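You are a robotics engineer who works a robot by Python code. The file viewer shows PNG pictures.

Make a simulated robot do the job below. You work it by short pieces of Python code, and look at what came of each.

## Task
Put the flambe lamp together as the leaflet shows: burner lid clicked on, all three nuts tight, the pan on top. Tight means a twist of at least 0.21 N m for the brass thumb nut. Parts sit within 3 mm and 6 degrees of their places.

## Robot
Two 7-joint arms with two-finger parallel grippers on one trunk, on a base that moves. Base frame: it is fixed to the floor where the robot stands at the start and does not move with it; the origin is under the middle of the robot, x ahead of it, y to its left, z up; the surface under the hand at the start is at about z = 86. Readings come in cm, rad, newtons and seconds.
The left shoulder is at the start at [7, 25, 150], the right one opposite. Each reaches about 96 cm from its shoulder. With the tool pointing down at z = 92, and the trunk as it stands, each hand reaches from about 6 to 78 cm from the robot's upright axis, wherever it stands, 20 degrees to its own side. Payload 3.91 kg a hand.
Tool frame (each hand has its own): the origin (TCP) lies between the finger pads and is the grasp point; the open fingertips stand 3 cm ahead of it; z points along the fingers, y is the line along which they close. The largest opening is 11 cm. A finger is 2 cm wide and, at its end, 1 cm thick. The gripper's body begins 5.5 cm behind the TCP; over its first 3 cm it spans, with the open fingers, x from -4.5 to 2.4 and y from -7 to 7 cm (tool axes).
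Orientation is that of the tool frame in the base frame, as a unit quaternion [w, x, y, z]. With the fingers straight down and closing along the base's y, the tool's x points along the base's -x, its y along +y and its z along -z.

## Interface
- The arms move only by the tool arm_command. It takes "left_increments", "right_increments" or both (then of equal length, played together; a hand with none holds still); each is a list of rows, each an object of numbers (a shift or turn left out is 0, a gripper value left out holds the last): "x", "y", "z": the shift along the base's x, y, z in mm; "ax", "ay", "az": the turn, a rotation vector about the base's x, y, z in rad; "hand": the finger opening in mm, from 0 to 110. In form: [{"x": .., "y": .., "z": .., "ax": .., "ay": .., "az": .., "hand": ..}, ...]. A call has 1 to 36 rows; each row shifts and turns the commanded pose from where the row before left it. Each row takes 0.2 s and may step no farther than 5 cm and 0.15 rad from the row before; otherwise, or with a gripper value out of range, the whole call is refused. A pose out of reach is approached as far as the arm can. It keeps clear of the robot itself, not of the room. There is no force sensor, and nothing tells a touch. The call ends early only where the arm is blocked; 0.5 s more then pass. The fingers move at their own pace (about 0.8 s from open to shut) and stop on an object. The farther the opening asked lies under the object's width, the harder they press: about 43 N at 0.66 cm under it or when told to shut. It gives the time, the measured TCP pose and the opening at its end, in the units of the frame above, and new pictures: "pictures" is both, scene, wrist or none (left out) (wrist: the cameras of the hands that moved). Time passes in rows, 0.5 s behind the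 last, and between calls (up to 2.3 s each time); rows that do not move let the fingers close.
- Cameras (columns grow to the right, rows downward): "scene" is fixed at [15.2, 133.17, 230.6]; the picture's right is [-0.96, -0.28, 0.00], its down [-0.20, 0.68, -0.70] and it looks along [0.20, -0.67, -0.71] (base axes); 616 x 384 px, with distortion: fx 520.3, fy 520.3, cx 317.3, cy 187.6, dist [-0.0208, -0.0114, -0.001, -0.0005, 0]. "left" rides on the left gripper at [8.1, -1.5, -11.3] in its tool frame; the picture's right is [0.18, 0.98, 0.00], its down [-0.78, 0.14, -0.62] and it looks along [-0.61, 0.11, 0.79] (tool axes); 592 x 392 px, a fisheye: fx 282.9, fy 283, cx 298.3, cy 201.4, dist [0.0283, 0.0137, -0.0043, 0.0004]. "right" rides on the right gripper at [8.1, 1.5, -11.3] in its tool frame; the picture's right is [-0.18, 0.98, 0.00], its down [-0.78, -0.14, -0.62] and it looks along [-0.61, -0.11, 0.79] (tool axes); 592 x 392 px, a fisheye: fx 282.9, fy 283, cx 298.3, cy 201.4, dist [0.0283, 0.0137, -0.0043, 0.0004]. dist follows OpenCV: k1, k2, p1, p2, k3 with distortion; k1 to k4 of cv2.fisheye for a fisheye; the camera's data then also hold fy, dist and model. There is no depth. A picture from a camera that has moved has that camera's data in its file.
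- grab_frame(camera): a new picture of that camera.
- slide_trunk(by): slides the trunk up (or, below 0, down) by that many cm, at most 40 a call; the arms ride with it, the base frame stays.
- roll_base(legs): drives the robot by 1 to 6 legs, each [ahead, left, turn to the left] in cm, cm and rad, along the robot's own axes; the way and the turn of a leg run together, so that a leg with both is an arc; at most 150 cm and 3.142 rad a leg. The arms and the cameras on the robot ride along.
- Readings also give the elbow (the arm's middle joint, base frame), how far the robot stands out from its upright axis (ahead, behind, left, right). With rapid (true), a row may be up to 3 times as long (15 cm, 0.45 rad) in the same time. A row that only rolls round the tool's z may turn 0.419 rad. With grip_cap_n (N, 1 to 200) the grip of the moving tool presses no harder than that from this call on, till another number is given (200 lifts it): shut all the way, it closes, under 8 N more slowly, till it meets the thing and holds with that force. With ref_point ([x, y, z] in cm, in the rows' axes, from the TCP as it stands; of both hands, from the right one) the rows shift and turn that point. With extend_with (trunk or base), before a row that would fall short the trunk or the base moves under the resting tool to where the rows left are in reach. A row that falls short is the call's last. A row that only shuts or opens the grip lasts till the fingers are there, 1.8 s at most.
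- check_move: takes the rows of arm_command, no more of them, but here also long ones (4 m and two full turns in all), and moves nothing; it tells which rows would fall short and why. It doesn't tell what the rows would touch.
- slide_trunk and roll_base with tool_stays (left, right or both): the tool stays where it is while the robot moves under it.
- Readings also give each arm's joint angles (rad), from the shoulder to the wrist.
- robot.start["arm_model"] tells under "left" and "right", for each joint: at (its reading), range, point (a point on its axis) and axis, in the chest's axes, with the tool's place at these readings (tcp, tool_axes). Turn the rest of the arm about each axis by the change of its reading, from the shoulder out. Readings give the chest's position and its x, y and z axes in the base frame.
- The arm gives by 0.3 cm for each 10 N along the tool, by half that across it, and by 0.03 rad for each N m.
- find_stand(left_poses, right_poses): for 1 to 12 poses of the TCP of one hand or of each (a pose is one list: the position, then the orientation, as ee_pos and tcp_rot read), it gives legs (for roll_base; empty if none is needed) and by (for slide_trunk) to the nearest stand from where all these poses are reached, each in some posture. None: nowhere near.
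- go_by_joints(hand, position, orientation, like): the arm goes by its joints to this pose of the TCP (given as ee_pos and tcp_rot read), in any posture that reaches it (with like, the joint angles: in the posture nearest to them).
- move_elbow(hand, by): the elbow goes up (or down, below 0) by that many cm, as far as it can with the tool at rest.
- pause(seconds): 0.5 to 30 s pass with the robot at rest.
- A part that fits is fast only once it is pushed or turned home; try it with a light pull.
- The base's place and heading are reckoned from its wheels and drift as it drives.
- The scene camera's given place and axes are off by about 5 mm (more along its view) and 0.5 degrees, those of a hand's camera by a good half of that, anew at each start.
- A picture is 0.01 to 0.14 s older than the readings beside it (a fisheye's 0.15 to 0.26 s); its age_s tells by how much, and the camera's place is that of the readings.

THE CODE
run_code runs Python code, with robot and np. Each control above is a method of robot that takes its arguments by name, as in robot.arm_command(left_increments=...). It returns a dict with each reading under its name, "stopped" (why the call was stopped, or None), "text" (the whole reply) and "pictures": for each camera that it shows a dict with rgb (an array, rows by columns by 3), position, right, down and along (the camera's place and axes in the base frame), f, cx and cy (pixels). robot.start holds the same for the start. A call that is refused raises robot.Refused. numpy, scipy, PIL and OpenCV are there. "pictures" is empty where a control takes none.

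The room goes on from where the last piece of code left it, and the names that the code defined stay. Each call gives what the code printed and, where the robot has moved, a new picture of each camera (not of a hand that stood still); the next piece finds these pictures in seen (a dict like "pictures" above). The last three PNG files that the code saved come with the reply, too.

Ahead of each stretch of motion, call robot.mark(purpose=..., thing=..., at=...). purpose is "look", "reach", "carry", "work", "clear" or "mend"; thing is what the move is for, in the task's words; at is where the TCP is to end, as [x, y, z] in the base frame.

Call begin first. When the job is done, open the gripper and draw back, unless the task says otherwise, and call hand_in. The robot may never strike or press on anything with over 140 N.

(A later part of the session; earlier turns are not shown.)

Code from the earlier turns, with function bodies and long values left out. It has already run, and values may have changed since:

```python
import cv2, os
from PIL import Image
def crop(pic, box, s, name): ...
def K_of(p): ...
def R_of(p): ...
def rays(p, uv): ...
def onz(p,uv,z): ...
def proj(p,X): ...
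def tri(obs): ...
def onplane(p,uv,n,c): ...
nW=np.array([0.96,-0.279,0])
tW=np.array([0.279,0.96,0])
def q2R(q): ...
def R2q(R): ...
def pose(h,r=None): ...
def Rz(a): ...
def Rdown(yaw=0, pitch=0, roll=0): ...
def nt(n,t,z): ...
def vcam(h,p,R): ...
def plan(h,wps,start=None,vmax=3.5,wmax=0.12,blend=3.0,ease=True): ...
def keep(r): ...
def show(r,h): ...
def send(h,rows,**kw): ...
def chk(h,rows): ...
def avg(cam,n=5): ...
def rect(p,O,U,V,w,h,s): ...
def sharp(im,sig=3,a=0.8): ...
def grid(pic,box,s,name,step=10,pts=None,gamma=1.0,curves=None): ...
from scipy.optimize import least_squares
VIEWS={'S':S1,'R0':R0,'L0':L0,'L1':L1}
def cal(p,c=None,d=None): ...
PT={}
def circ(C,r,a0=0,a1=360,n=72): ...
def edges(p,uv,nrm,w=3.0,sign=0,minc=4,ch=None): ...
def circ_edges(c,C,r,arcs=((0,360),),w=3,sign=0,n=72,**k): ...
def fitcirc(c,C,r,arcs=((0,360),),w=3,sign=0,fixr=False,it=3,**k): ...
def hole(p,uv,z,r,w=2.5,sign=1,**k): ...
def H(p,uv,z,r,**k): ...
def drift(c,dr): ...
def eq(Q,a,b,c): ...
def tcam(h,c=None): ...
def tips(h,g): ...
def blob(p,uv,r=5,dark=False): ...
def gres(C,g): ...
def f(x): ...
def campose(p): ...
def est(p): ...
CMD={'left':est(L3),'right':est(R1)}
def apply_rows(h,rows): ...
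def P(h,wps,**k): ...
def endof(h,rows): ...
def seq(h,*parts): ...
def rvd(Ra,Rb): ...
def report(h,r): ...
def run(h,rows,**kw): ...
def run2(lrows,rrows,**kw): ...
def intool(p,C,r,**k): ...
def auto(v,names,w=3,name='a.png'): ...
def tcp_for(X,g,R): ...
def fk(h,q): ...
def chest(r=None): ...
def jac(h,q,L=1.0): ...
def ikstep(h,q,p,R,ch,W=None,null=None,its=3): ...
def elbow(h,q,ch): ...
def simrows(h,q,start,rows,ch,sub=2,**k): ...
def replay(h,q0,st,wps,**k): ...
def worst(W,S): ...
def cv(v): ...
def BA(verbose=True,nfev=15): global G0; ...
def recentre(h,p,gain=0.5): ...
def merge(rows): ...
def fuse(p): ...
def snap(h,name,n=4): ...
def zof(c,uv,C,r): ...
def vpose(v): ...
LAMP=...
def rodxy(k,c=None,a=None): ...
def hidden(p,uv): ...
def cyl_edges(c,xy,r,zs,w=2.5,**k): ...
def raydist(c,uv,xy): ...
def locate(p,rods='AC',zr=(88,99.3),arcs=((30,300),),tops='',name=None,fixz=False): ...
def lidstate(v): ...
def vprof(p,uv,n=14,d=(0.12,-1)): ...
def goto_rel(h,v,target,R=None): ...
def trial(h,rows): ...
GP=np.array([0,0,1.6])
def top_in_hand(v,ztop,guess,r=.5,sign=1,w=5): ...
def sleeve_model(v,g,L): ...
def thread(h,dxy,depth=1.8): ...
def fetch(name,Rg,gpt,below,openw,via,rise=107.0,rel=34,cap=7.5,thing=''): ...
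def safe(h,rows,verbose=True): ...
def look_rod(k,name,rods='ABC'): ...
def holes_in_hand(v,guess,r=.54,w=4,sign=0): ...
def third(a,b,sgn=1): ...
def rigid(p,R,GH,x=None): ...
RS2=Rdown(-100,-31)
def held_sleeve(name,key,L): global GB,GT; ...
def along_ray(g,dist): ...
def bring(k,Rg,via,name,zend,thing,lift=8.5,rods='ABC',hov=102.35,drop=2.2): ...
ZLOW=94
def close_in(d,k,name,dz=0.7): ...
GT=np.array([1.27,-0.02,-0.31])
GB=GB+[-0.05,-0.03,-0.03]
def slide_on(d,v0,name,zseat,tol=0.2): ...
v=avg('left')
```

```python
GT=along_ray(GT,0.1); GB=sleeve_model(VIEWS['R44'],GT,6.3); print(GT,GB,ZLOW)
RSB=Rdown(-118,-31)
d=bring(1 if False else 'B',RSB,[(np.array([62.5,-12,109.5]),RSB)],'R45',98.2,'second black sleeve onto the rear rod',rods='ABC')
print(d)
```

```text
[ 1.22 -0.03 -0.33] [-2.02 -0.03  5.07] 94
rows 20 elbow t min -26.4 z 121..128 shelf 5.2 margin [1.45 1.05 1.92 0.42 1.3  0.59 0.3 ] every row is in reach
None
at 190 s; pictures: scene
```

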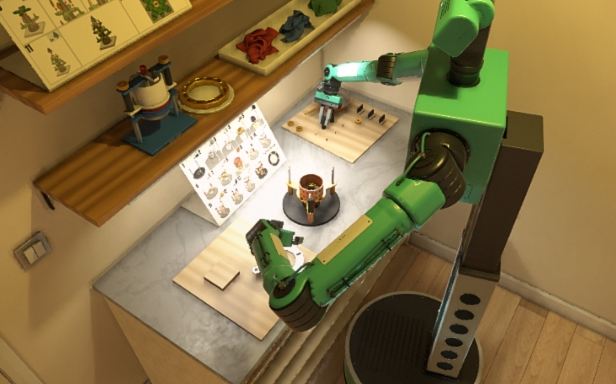

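```python
d=bring('B',RSB,[(np.array([60.5,-12,108.0]),RSB)],'R45',98.2,'second black sleeve onto the rear rod',rods='ABC',drop=1.5)
print(d)
```

```text
rows 20 elbow t min -27.0 z 121..128 shelf 7.2 margin [1.4  1.04 1.92 0.42 1.29 0.59 0.31] every row is in reach
right t 194.4 cmd [ 63.04   4.65 107.74] meas-cmd [-0.04  0.07 -0.05] [-0.04  0.11  0.09] grip 1.94 stopped None
   j [0.436, 0.661, -0.681, 1.77, 1.007, -1.197, 2.688] elbow [27.82, -25.25, 121.3] chest z 149.85
R45 est-cmd [-0.07  0.13 -0.  ] [-0.08  0.07  0.08]
top in hand [ 1.21 -0.   -0.34] [ 1.22 -0.03 -0.33] 0.5185446020761376 0.0103115912982234
lamp at [54.62  7.6 ] dz 0.47 turn -14.53 rod r 0.394 disc r 10.72 med 0.63 104 []
bottom [ 63.35   5.56 102.34] rod [63.49  5.3 ] delta [ 0.14 -0.26]
[ 0.14 -0.26]
at 194 s; pictures: scene, right, b.png, a.png
```

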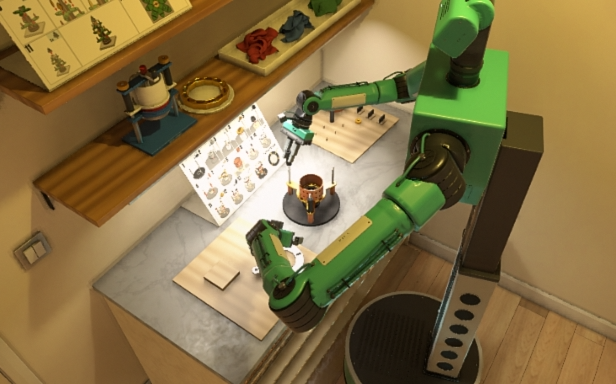

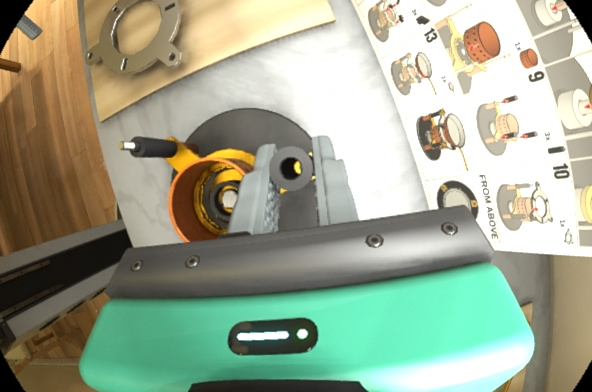

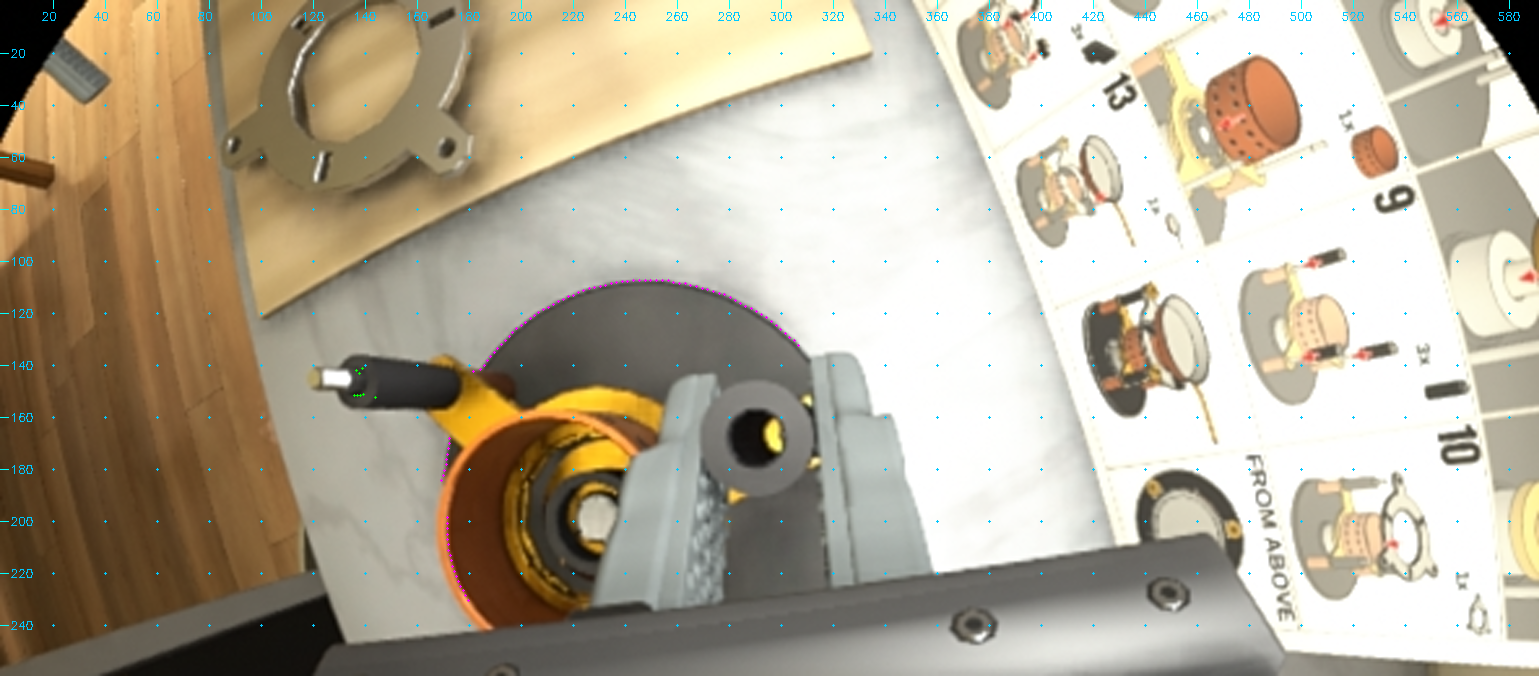

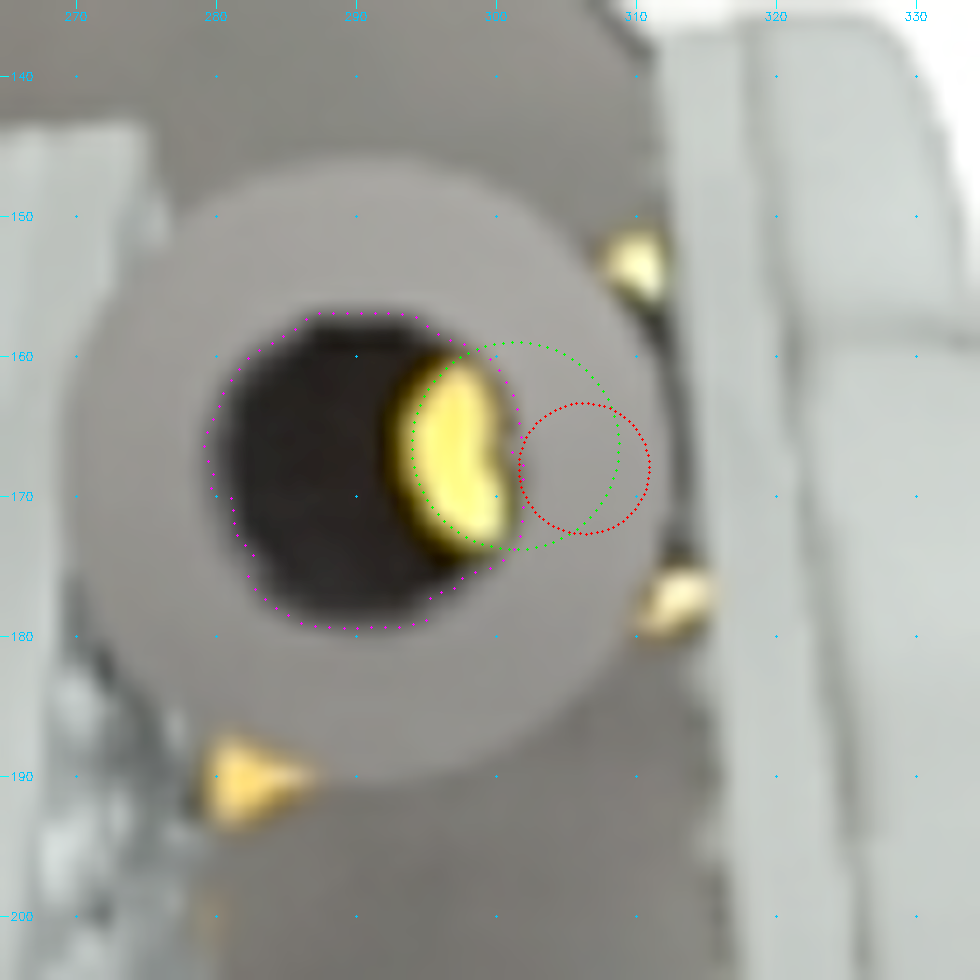

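```python
v=VIEWS['R45']; c=cal(v); p,R=v['tcp']
# which arcs are clean
for a in range(0,360,30): print(a,proj(c,np.r_[LAMP['c']+10.72*np.array([np.cos(np.radians(a)),np.sin(np.radians(a))]),87.2])[0].round(0),end='; ')
print()
x=locate(v,rods='A',zr=(99.8,100.9),tops='A',arcs=((20,100),),name=None); print(rodxy('B',x[:2],x[3])-(p+R@GB)[:2])
vl=avg('left'); cl=cal(vl); u=proj(cl,np.r_[rodxy('B'),101.38])[0]
grid(vl,(u[0]-25,u[1]-25,u[0]+25,u[1]+25),14,'b.png',step=5,gamma=.7,curves=[proj(cl,circ(p+R@GB,1.0)),proj(cl,circ(np.r_[rodxy('B'),101.38],.33))])
u=proj(c,np.r_[rodxy('A'),101.38])[0]
grid(v,(u[0]-15,u[1]-20,u[0]+45,u[1]+20),14,'a.png',step=5,curves=[proj(c,circ(np.r_[rodxy('A'),101.38],.305)),proj(c,circ(np.r_[rodxy('A'),99.15],1))])
```

```text
0 [314. 141.]; 30 [278. 113.]; 60 [235. 109.]; 90 [197. 127.]; 120 [175. 161.]; 150 [171. 202.]; 180 [187. 239.]; 210 [218. 265.]; 240 [257. 273.]; 270 [296. 260.]; 300 [323. 228.]; 330 [330. 184.]; 
lamp at [54.62  7.83] dz 0.03 turn -14.57 rod r 0.251 disc r 10.65 med 0.2 119 ['A']
[ 0.14 -0.04]
at 194 s; pictures: b.png, a.png
```

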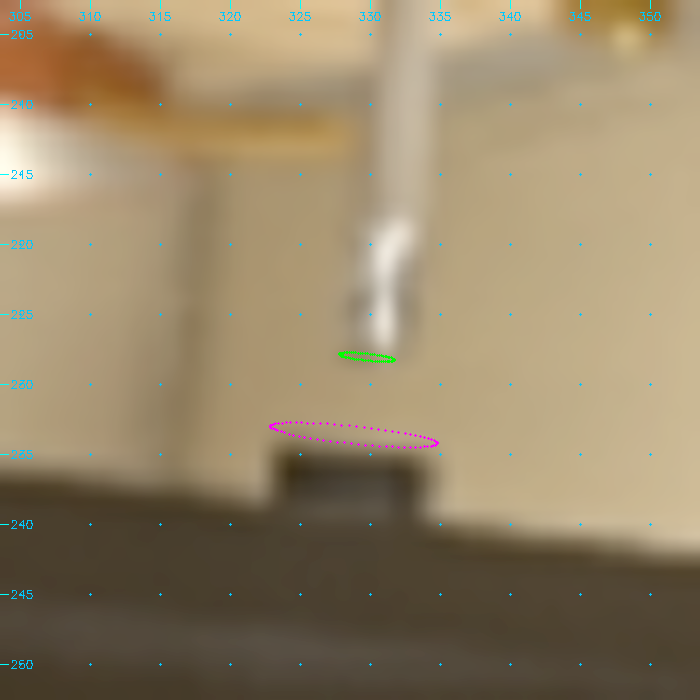

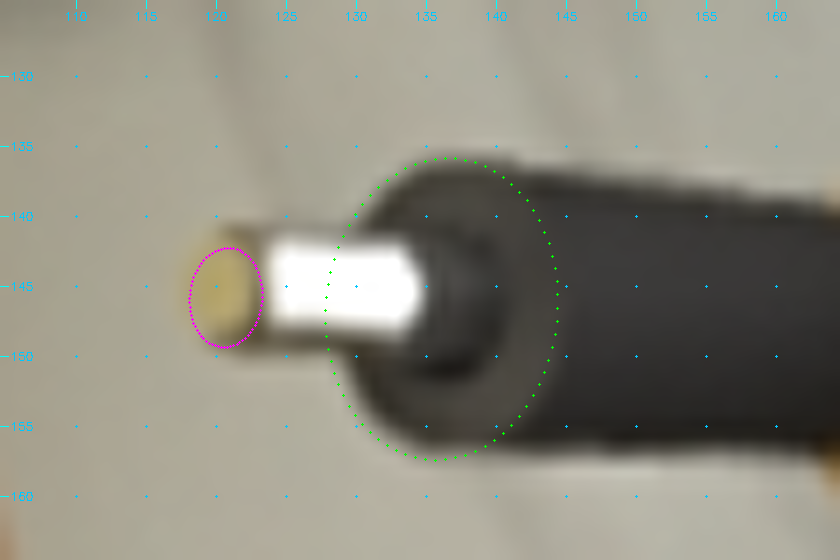

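```python
def look2(k,name,top='A',arcs=((20,100),)):
    v=snap('right',name); p,R=v['tcp']; b=p+R@GB
    try:
        x=locate(v,rods='',tops=top,arcs=arcs,fixz=True); rd=rodxy(k,x[:2],x[3])
    except Exception as e: print(e); rd=rodxy(k)
    print('bottom',b,'rod',rd,'delta',rd-b[:2],'nominal',rodxy(k)-b[:2])
    grid(v,(265,135,335,205),12,'a.png',curves=[proj(cal(v),circ(p+R@GT,.51)),proj(cal(v),circ(b,.5)),proj(cal(v),circ(np.r_[rd,101.38],.33))],gamma=.7)
    vl=avg('left'); cl=cal(vl); u=proj(cl,np.r_[rodxy(k),101.38])[0]
    grid(vl,(u[0]-25,u[1]-25,u[0]+25,u[1]+25),14,'b.png',step=5,gamma=.7)
    return rd-b[:2]
run('right',[{'x':2.3,'y':-0.4,'z':-1.0},{'z':-3.5},{'z':-3.5}])
d=look2('B','R46')
```

```text
right t 195.3 cmd [ 63.27   4.61 106.94] meas-cmd [-0.12  0.15  0.1 ] [-0.02  0.13 -0.  ] grip 1.94 stopped None
   j [0.433, 0.656, -0.684, 1.751, 1.007, -1.185, 2.672] elbow [27.82, -25.35, 121.36] chest z 149.85
R46 est-cmd [-0.09  0.11  0.07] [-0.01  0.04  0.05]
lamp at [54.69  7.8 ] dz -0.00 turn -14.55 rod r 0.385 disc r 10.72 med 0.32 57 []
bottom [ 63.57   5.51 101.62] rod [63.56  5.5 ] delta [-0.01 -0.01] nominal [-0.14 -0.07]
at 195 s; pictures: scene, right, a.png, b.png
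```

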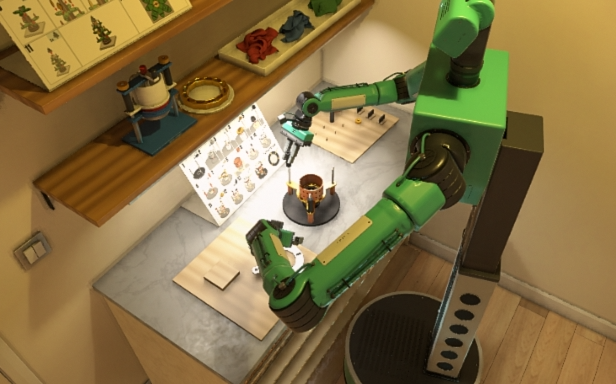

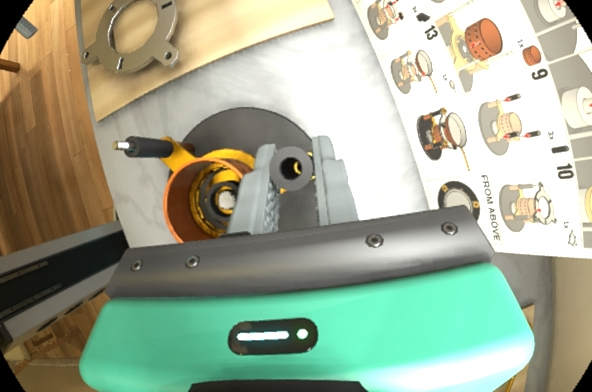

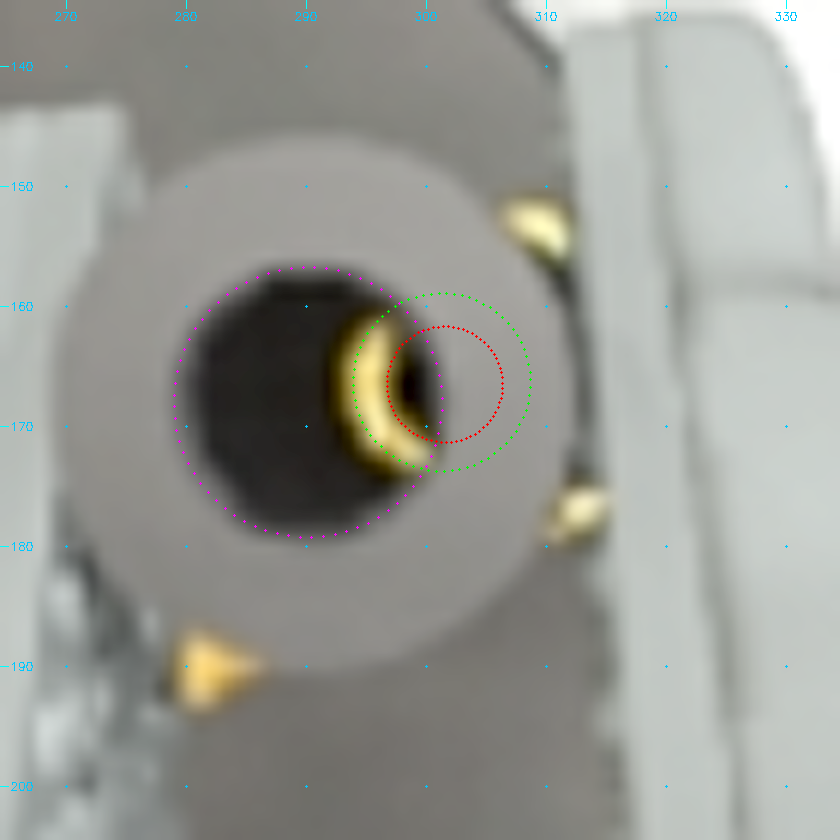

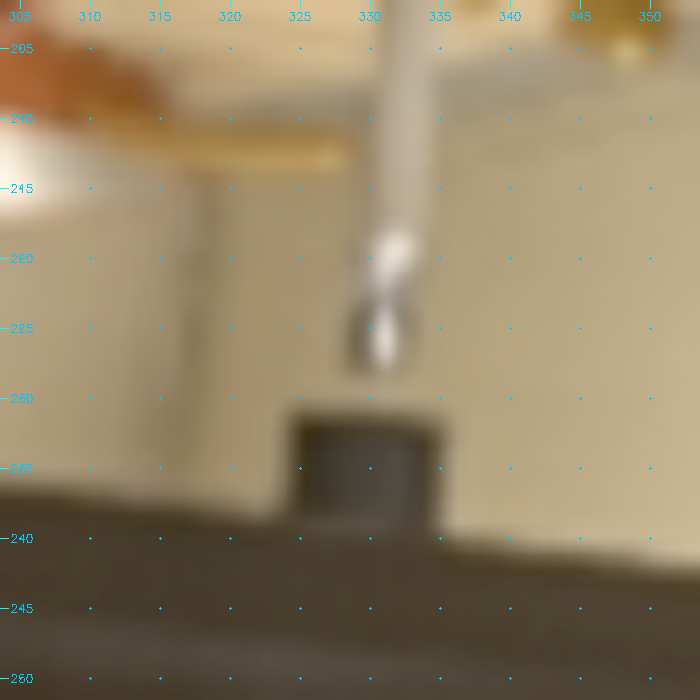

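```python
print(slide_on((0.10,0.01),VIEWS['R46'],'R47',92.72))
```

```text
right t 196.5 cmd [ 63.37   4.62 105.14] meas-cmd [-0.18  0.04  0.27] [-0.02  0.13 -0.  ] grip 1.94 stopped None
   j [0.419, 0.641, -0.689, 1.714, 0.998, -1.157, 2.648] elbow [27.69, -24.69, 120.73] chest z 149.85
R47 est-cmd [-0.18  0.08  0.17] [-0.    0.1   0.02]
top in hand [ 1.22 -0.03 -0.33] [ 1.22 -0.03 -0.33] give 0.1
right t 198.1 cmd [63.37  4.62 97.99] meas-cmd [-0.15  0.14  0.3 ] [-0.04  0.11  0.09] grip 1.84 stopped None
   j [0.38, 0.59, -0.728, 1.559, 0.983, -1.028, 2.541] elbow [26.76, -23.2, 119.01] chest z 149.89
R47b est-cmd [-0.16  0.13  0.24] [-0.04  0.02  0.06]
bottom [63.6   5.54 92.83]
True
at 198 s; pictures: scene, right
```

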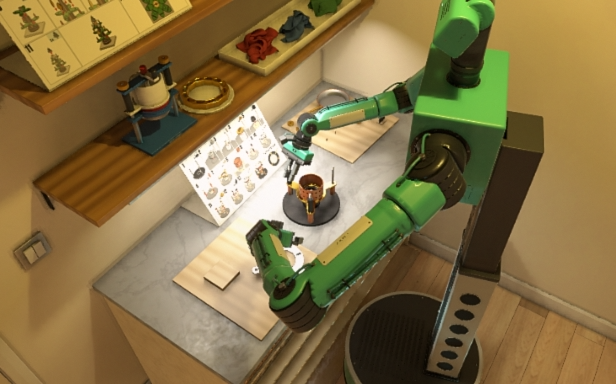

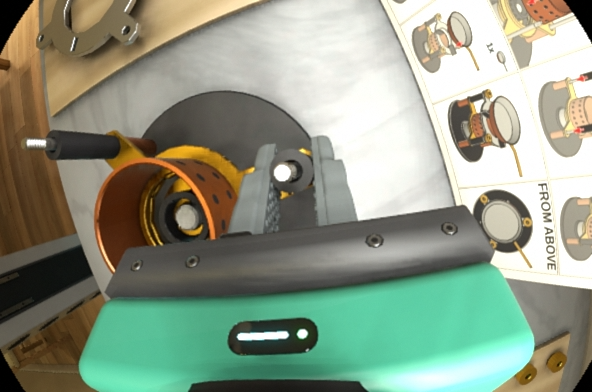

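```python
r=fetch('bk3',RS2,GP,2.2,34,[(np.array([60,-12,106.5]),Rdown(-108,-31))],rise=106.0,thing='third black sleeve')
if r: print(held_sleeve('R48','bk3',6.2))
v=avg('left'); grid(v,(200,150,380,260),6,'b.png',step=20,gamma=.7)
```

```text
rows 24 elbow t min -27.7 z 116..178 shelf 8.0 margin [-89.9  -33.64 -92.71  -9.14 -12.16 -18.66 -22.36] right hand would fall short: row 19, 20 (row 19: the arm is stretched; short by 1.8 cm and 0.0 rad; the last pose is in reach with the trunk moved by -5.0 cm; with extend_with the robot looks for a place from which the rows are in reach)
at 198 s; pictures: scene, b.png
```

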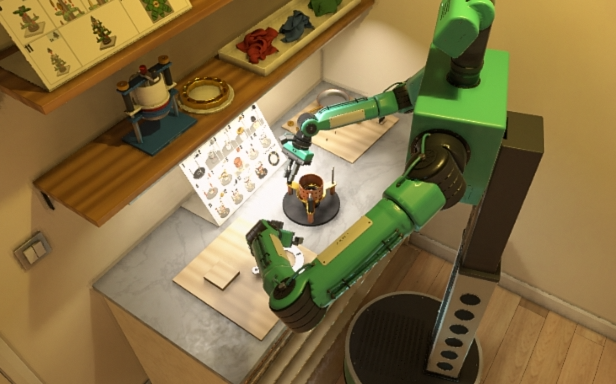

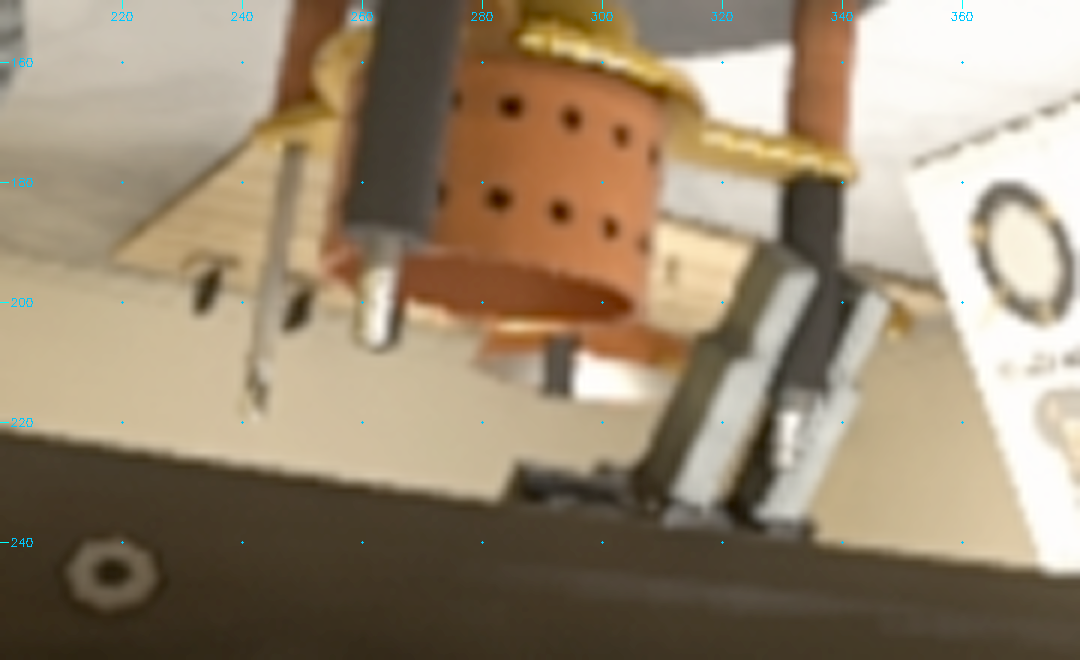

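```python
ims=[]
for n in ['R0','R1','R3','R4','R9','R10','R26']:
    if n in VIEWS:
        c=cv(n); u=proj(c,np.array([62.5,-52,90.]))[0]; print(n,VIEWS[n]['tcp'][0],c['position'],u,VIEWS[n].get('ep'))
        im=grid(VIEWS[n],(0,0,592,392),1,None,step=0,curves=[proj(c,circ(np.array([62.5,-52,90.]),7))]); cv2.putText(im,n,(20,380),0,1,(255,0,0),2); ims.append(im)
while len(ims)%3: ims.append(ims[0]*0)
Image.fromarray(np.concatenate([np.concatenate(ims[i:i+3],1) for i in range(0,len(ims),3)],0)).save('a.png')
print(list(VIEWS))
```

```text
R0 [ 49.29 -41.54 111.34] [ 41.22 -40.34 122.62] [244.46 186.91] 0
R1 [ 52.08 -29.93 111.35] [ 44.15 -28.44 122.66] [165.28 183.29] 1
R3 [ 45.59 -55.08  99.48] [ 48.53 -47.88 110.71] [491.5   13.27] 1
R4 [ 45.57 -55.14  93.08] [ 48.5  -48.01 104.36] [549.98  23.56] 1
R9 [ 42.01 -39.44  95.89] [ 34.94 -36.1  107.25] [276.82 316.09] None
R10 [ 42.12 -39.35  90.98] [ 35.   -35.9  102.26] [273.09 353.65] None
R26 [ 56.14 -34.41  91.76] [ 58.01 -33.09 105.35] [450.46 376.42] None
['S', 'R0', 'L0', 'L1', 'R1', 'L2', 'L3', 'L4', 'L5', 'L6', 'L7', 'L8', 'L9', 'R2', 'L10', 'L11', 'R3', 'R4', 'R5', 'R6', 'R7', 'R8', 'L12', 'R9', 'R10', 'R11', 'R12', 'R13', 'R14', 'R15', 'R16', 'R17', 'R18', 'R19', 'R20', 'R21', 'R22', 'R23', 'R24', 'R25', 'R26', 'R27', 'R28', 'R28b', 'R29', 'R30', 'R31', 'R32', 'R33', 'R34', 'R35', 'R36', 'R37', 'L13', 'L14', 'L15', 'L16', 'L17', 'L18', 'L19', 'L20', 'L21', 'L22', 'L23', 'L24', 'R38', 'R39', 'R40', 'R41', 'R42', 'R43', 'R43b', 'R44', 'R45', 'R46', 'R47', 'R47b']
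at 198 s; pictures: a.png
```

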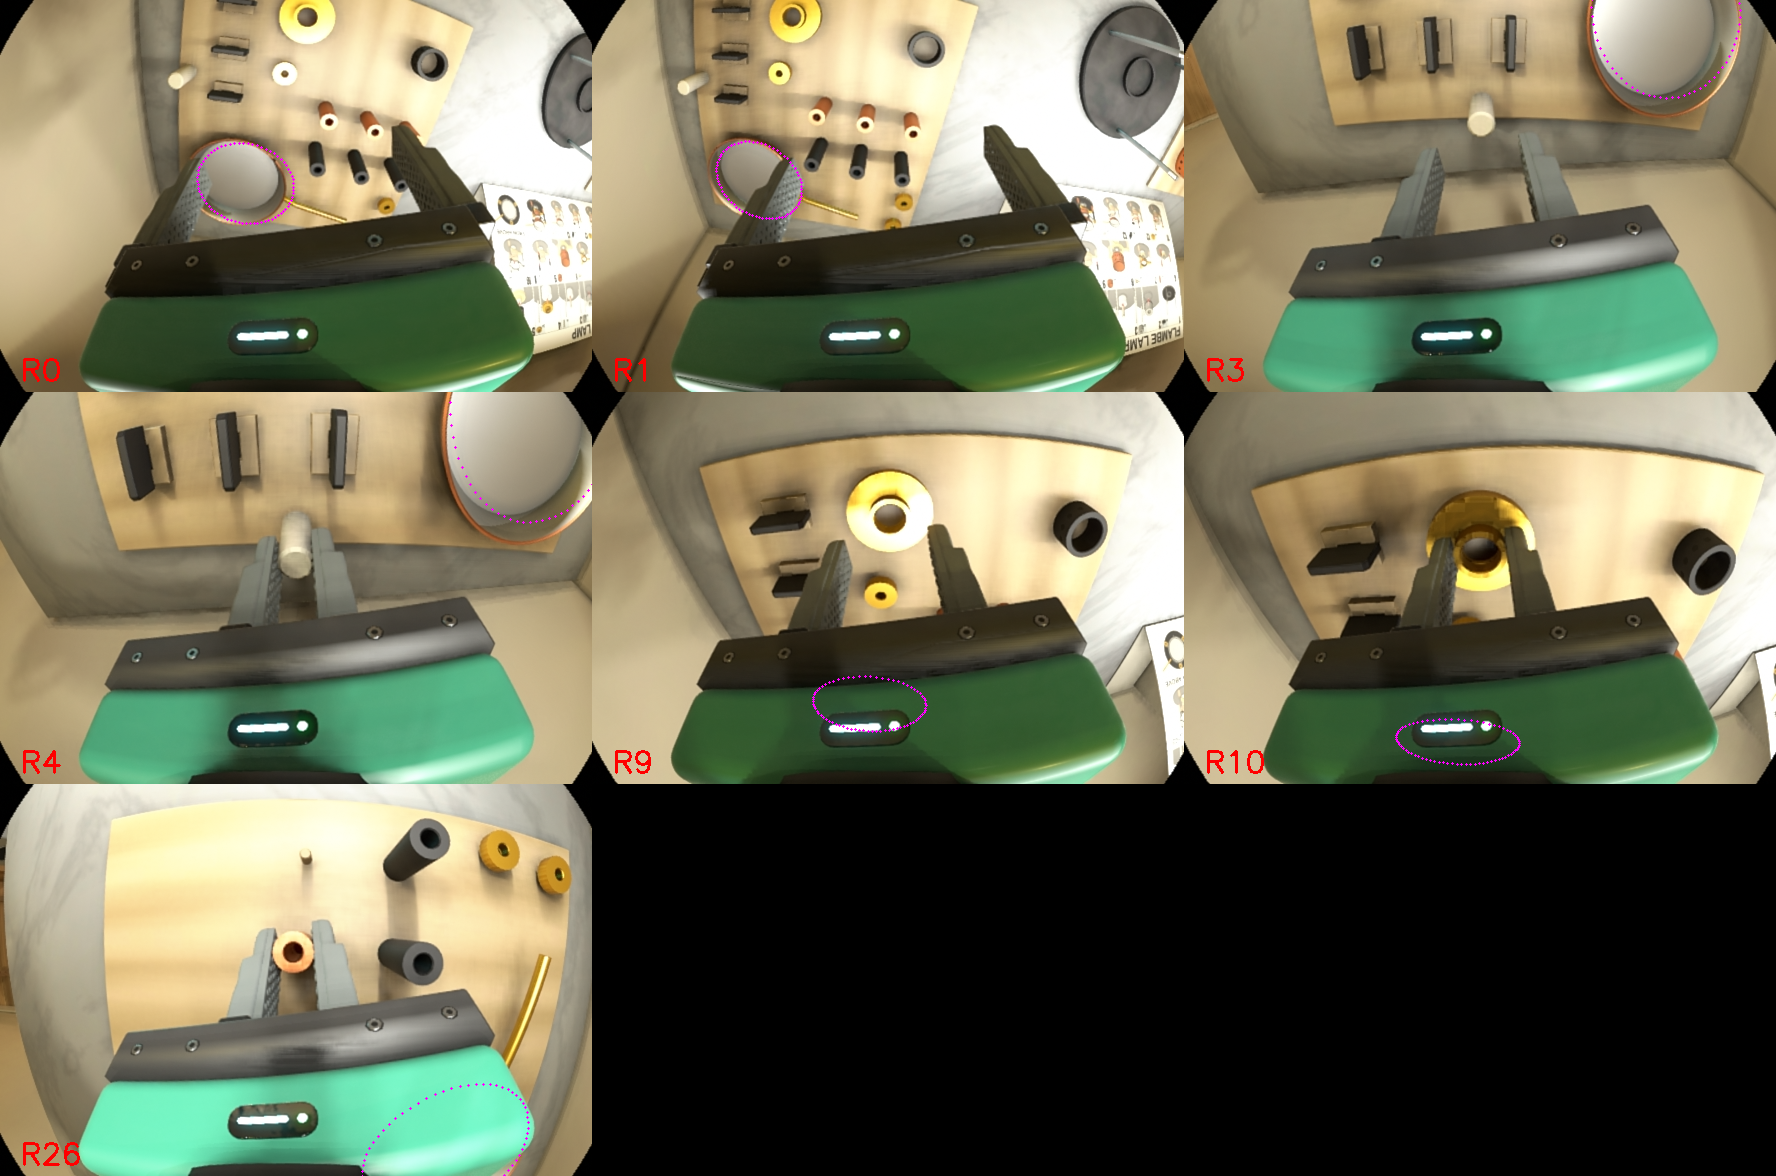

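```python
def orange(p):
    im=p['rgb'].astype(float); r,g,b=im[...,0],im[...,1],im[...,2]
    return (r-g)/(r+g+b+1)
t=[grid(VIEWS['R0'],(175,120,365,240),5,None,step=10),grid(VIEWS['R1'],(100,120,290,240),5,None,step=10)]
t2=[grid(VIEWS['R3'],(390,0,580,120),5,None,step=10),grid(VIEWS['R4'],(402,40,592,160),5,None,step=10)]
Image.fromarray(np.concatenate([np.concatenate(t,1),np.concatenate(t2,1)],0)).save('a.png')
```

```text
at 198 s; pictures: a.png
```

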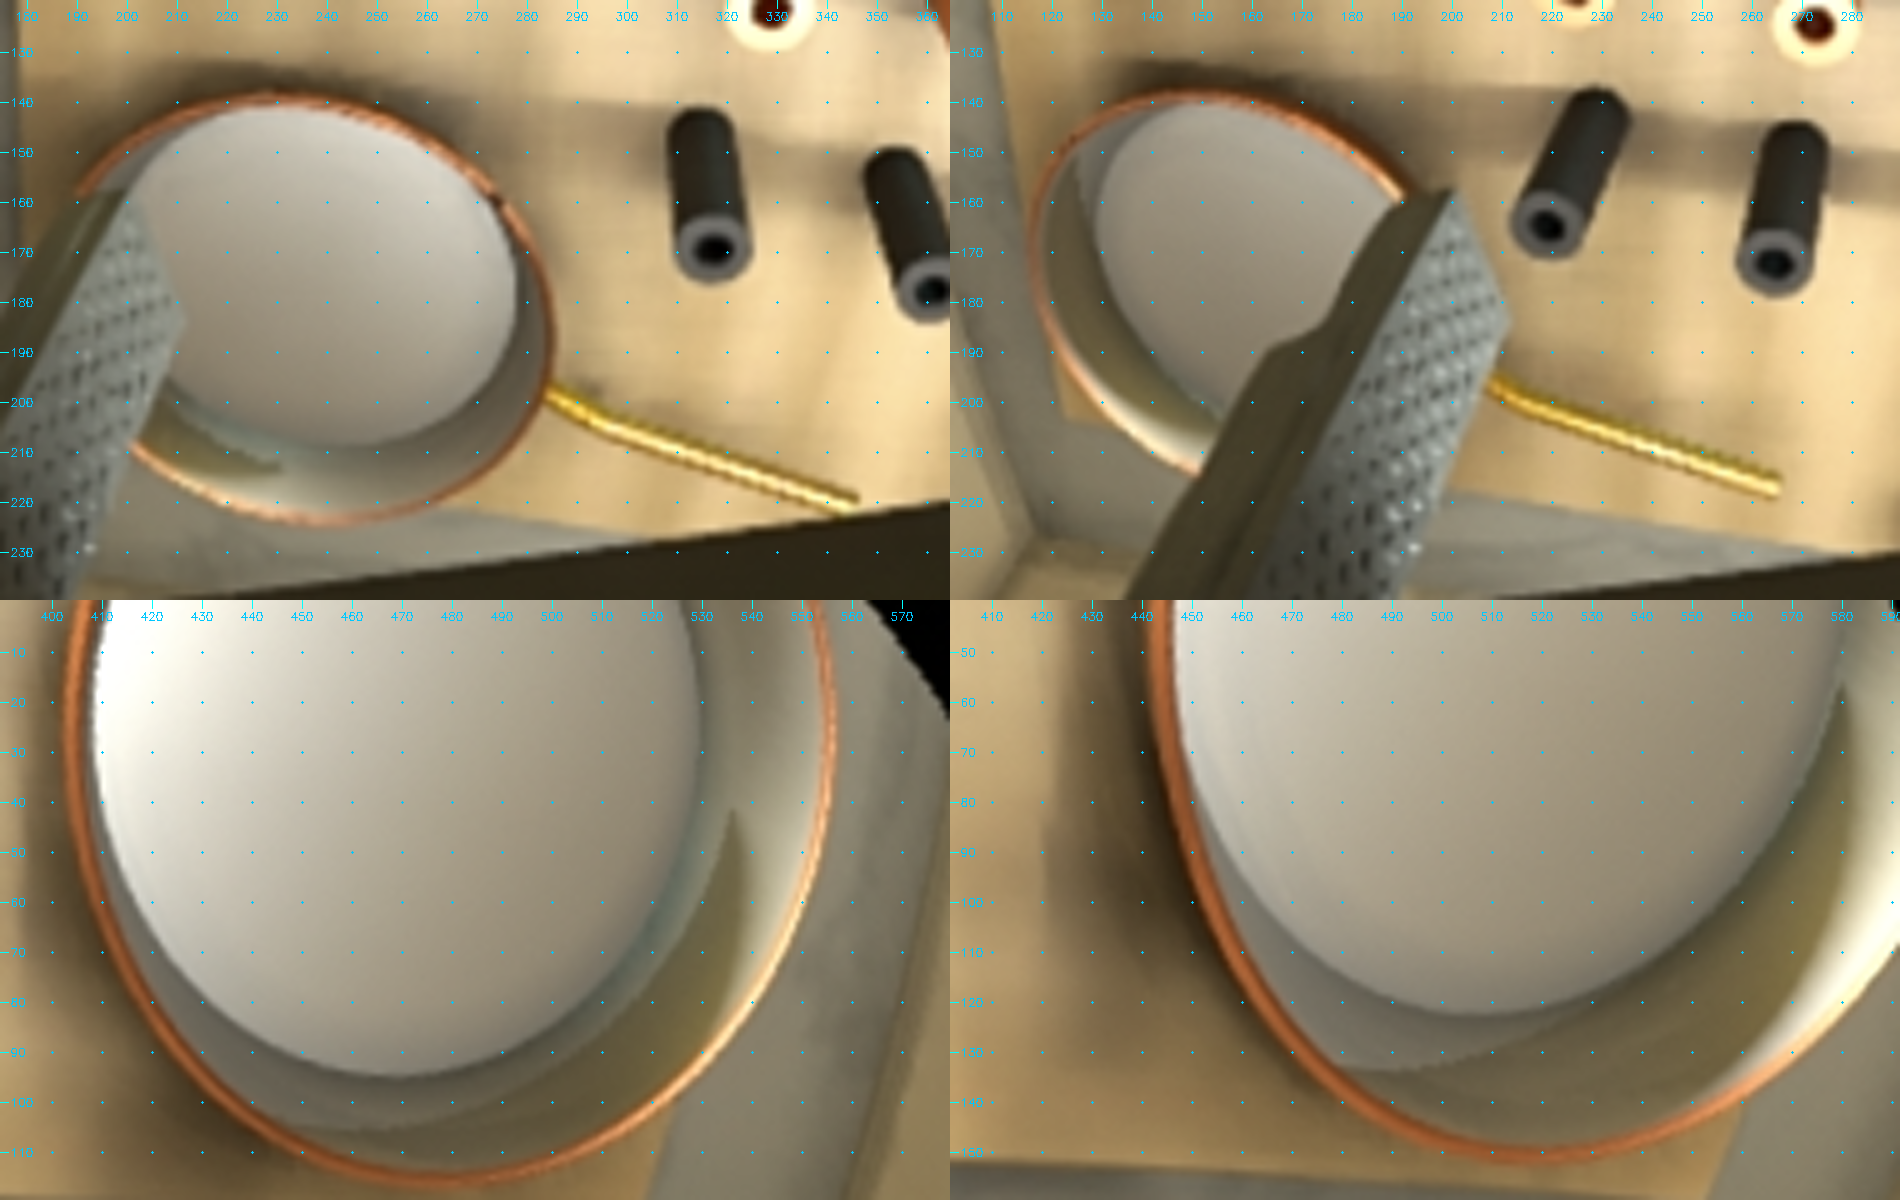

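```python
rimpts={'R0':[(192,156),(200,149),(210,143.3),(230,139.5),(250,142.5),(270,155),(282,174),(285,188),(280,205.5),(265,218),(240,223.3),(220,219.5),(202,209.5)],
'R1':[(150,138.7),(130,142.3),(120,153),(116.7,170),(121,188),(135,205),(148,213),(170,143.5),(188,157)],
'R3':[(405.5,5),(404,25),(407,55),(415,76),(430,97),(450,110.7),(478,115.5),(500,111.3),(520,101),(540,78),(550,57),(555.5,28),(553,3)],
'R4':[(444,45),(444.5,65),(449,92),(460,118),(480,139),(500,149),(519,151),(540,147.3),(560,138),(580,122.5)]}
botpts={'R0':[(278,177),(273,194),(260,204.5),(243,208.7),(225,205.5)],'R3':[(420,66),(440,86.5),(468,94.5),(500,85),(520,62),(529.5,30),(527.5,5)],'R4':[(470,102),(490,118),(508,122.3),(540,114),(560,95),(575,66)],'R1':[(128.5,165),(132,182),(140,194)]}
def fit3(pts,x0):
    def f(x): return np.concatenate([np.linalg.norm(onz(cv(n),np.array(u,float),x[2])[:,:2]-x[:2],axis=1)-x[3] for n,u in pts.items()])
    s=least_squares(f,x0); print(s.x,np.abs(s.fun).mean().round(3),np.abs(s.fun).max().round(3)); return s.x
PAN=fit3(rimpts,[62.5,-52,90,7]); PANB=fit3(botpts,[62.5,-52,87,6])
print(tri([(cv('R0'),(346,220.7)),(cv('R1'),(265.5,217.3))]), tri([(cv('R0'),(295,204)),(cv('R1'),(215,200))]))
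for n in ['R26','R44']:
    c=cv(n) if n=='R26' else cal(VIEWS[n])
print(tri([(cv('R0'),(346,220.7)),(cv('R1'),(265.5,217.3)),(cv('R26'),(545,171)),(cal(VIEWS['R44']),(463,161))]))
print(PAN[:2]@nW[:2],PAN[:2]@tW[:2], np.linalg.norm(PT['bk3'][:2]-PAN[:2])-PAN[3])
```

```text
[ 62.27 -53.5   89.64   7.37] 0.052 0.194
[ 61.88 -53.26  88.18   5.97] 0.099 0.489
(array([ 70.9 , -38.31,  90.79]), [array([-0. ,  0.2]), array([ 0. , -0.2])]) (array([ 67.32, -45.58,  89.44]), [array([-0. ,  0.1]), array([ 0. , -0.1])])
(array([ 70.96, -38.31,  90.68]), [array([-0.1,  0.1]), array([ 0.2, -0.3]), array([0.4, 1.3]), array([ 0.1, -1.3])])
74.70303262708315 -33.99198968013782 5.059195119033526
at 198 s; pictures: none, as the robot has not moved
```

```python
RS3=Rdown(-128,-31)
r=fetch('bk3',RS3,GP,2.2,34,[(np.array([60,-12,106.5]),Rdown(-121,-31))],rise=106.0,thing='third black sleeve')
if r: print(held_sleeve('R48','bk3',6.2))
v=avg('left'); grid(v,(200,150,380,260),6,'b.png',step=20,gamma=.7)
```

```text
rows 24 elbow t min -29.5 z 119..130 shelf 9.0 margin [1.3  0.99 1.84 0.58 1.18 0.85 0.36] every row is in reach
right t 205.0 cmd [ 59.24 -41.9   92.  ] meas-cmd [-0.    0.11  0.14] [0.24 0.01 0.  ] grip 1.84 stopped None
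   j [0.407, 0.827, -0.349, 0.614, 1.621, -1.136, 1.429] elbow [25.42, -31.01, 125.53] chest z 149.9
R48 est-cmd [-0.    0.18  0.11] [ 0.18  0.01 -0.05]
[ 59.68 -41.11  92.83] [ 1.01 -0.03 -0.22] r 0.520 e 0.007
True
at 205 s; pictures: scene, right, c.png, b.png
```

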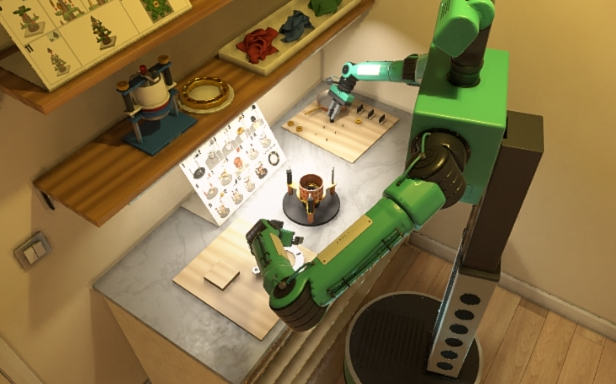

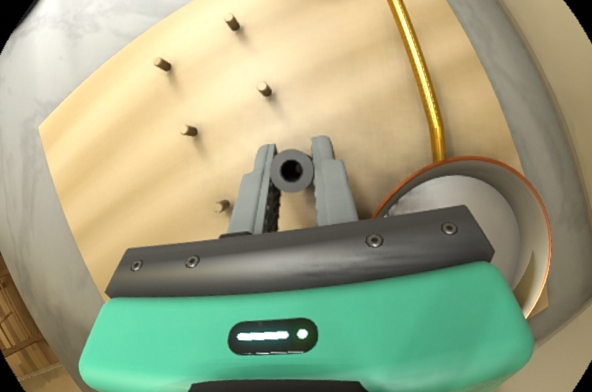

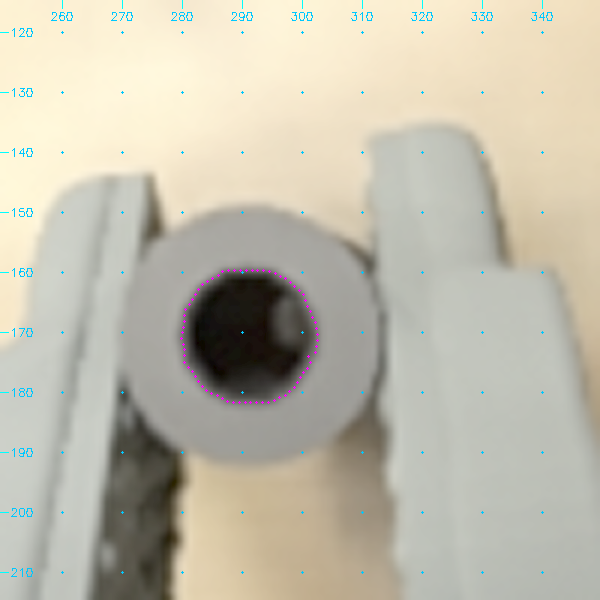

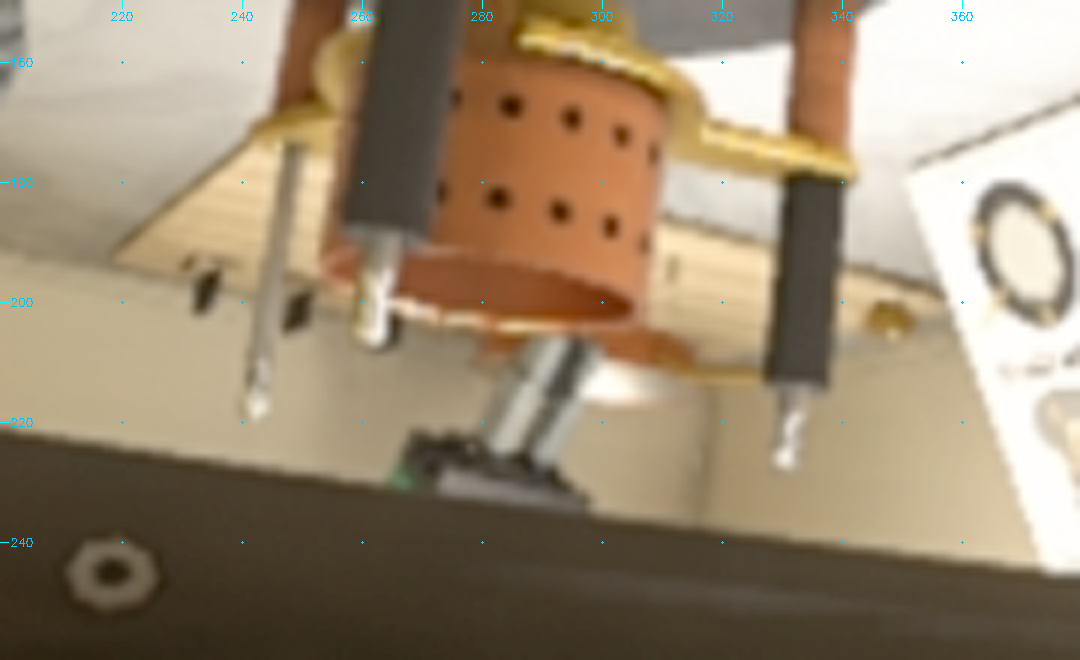

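```python
GT=along_ray(GT,0.1); GB=sleeve_model(VIEWS['R48'],GT,6.2); print(GT,GB)
RSC=Rdown(-104,-31)
p0,R0_=CMD['right']; tg=tcp_for(np.r_[rodxy('C'),102.3],GB,RSC); drop=1.8
rows=seq('right',([(p0+[0,0,8.5],R0_),(np.array([51.5,-14,109.]),Rdown(-110,-31)),(tg+[0,0,drop],RSC)],dict(blend=4)),[{'z':-drop*4},{'z':-drop*4},{'z':-drop*2}])
if safe('right',rows):
    robot.mark(purpose='carry',thing='third black sleeve onto its rod',at=[tg[0],tg[1],98.1]); run('right',rows)
    d=look2('C','R49',top='AB',arcs=((100,200),))
    grid(VIEWS['R49'],(100,0,500,260),3,'c.png',step=20,curves=[proj(cal(VIEWS['R49']),circ(np.r_[LAMP['c'],87.2],10.72,100,200))]+[proj(cal(VIEWS['R49']),circ(np.r_[rodxy(k),101.38],.3)) for k in 'AB'])
```

```text
[ 1.06 -0.02 -0.31] [-2.14 -0.02  5.  ]
rows 20 elbow t min -32.7 z 125..133 shelf 10.2 margin [1.12 1.27 2.   0.38 1.2  0.84 0.48] every row is in reach
right t 209.9 cmd [ 47.97   0.49 107.69] meas-cmd [0.05 0.17 0.07] [0.03 0.41 0.04] grip 1.83 stopped None
   j [0.12, 0.932, -0.588, 2.096, 1.133, -1.124, 2.503] elbow [17.57, -33.55, 125.64] chest z 149.99
R49 est-cmd [0.03 0.16 0.05] [0.05 0.38 0.08]
lamp at [54.53  7.57] dz 0.00 turn -14.12 rod r 0.385 disc r 10.72 med 0.32 56 ['B']
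bottom [ 48.12   1.38 102.35] rod [48.15  0.99] delta [ 0.03 -0.39] nominal [ 0.01 -0.17]
at 210 s; pictures: scene, right, a.png, b.png, c.png
```

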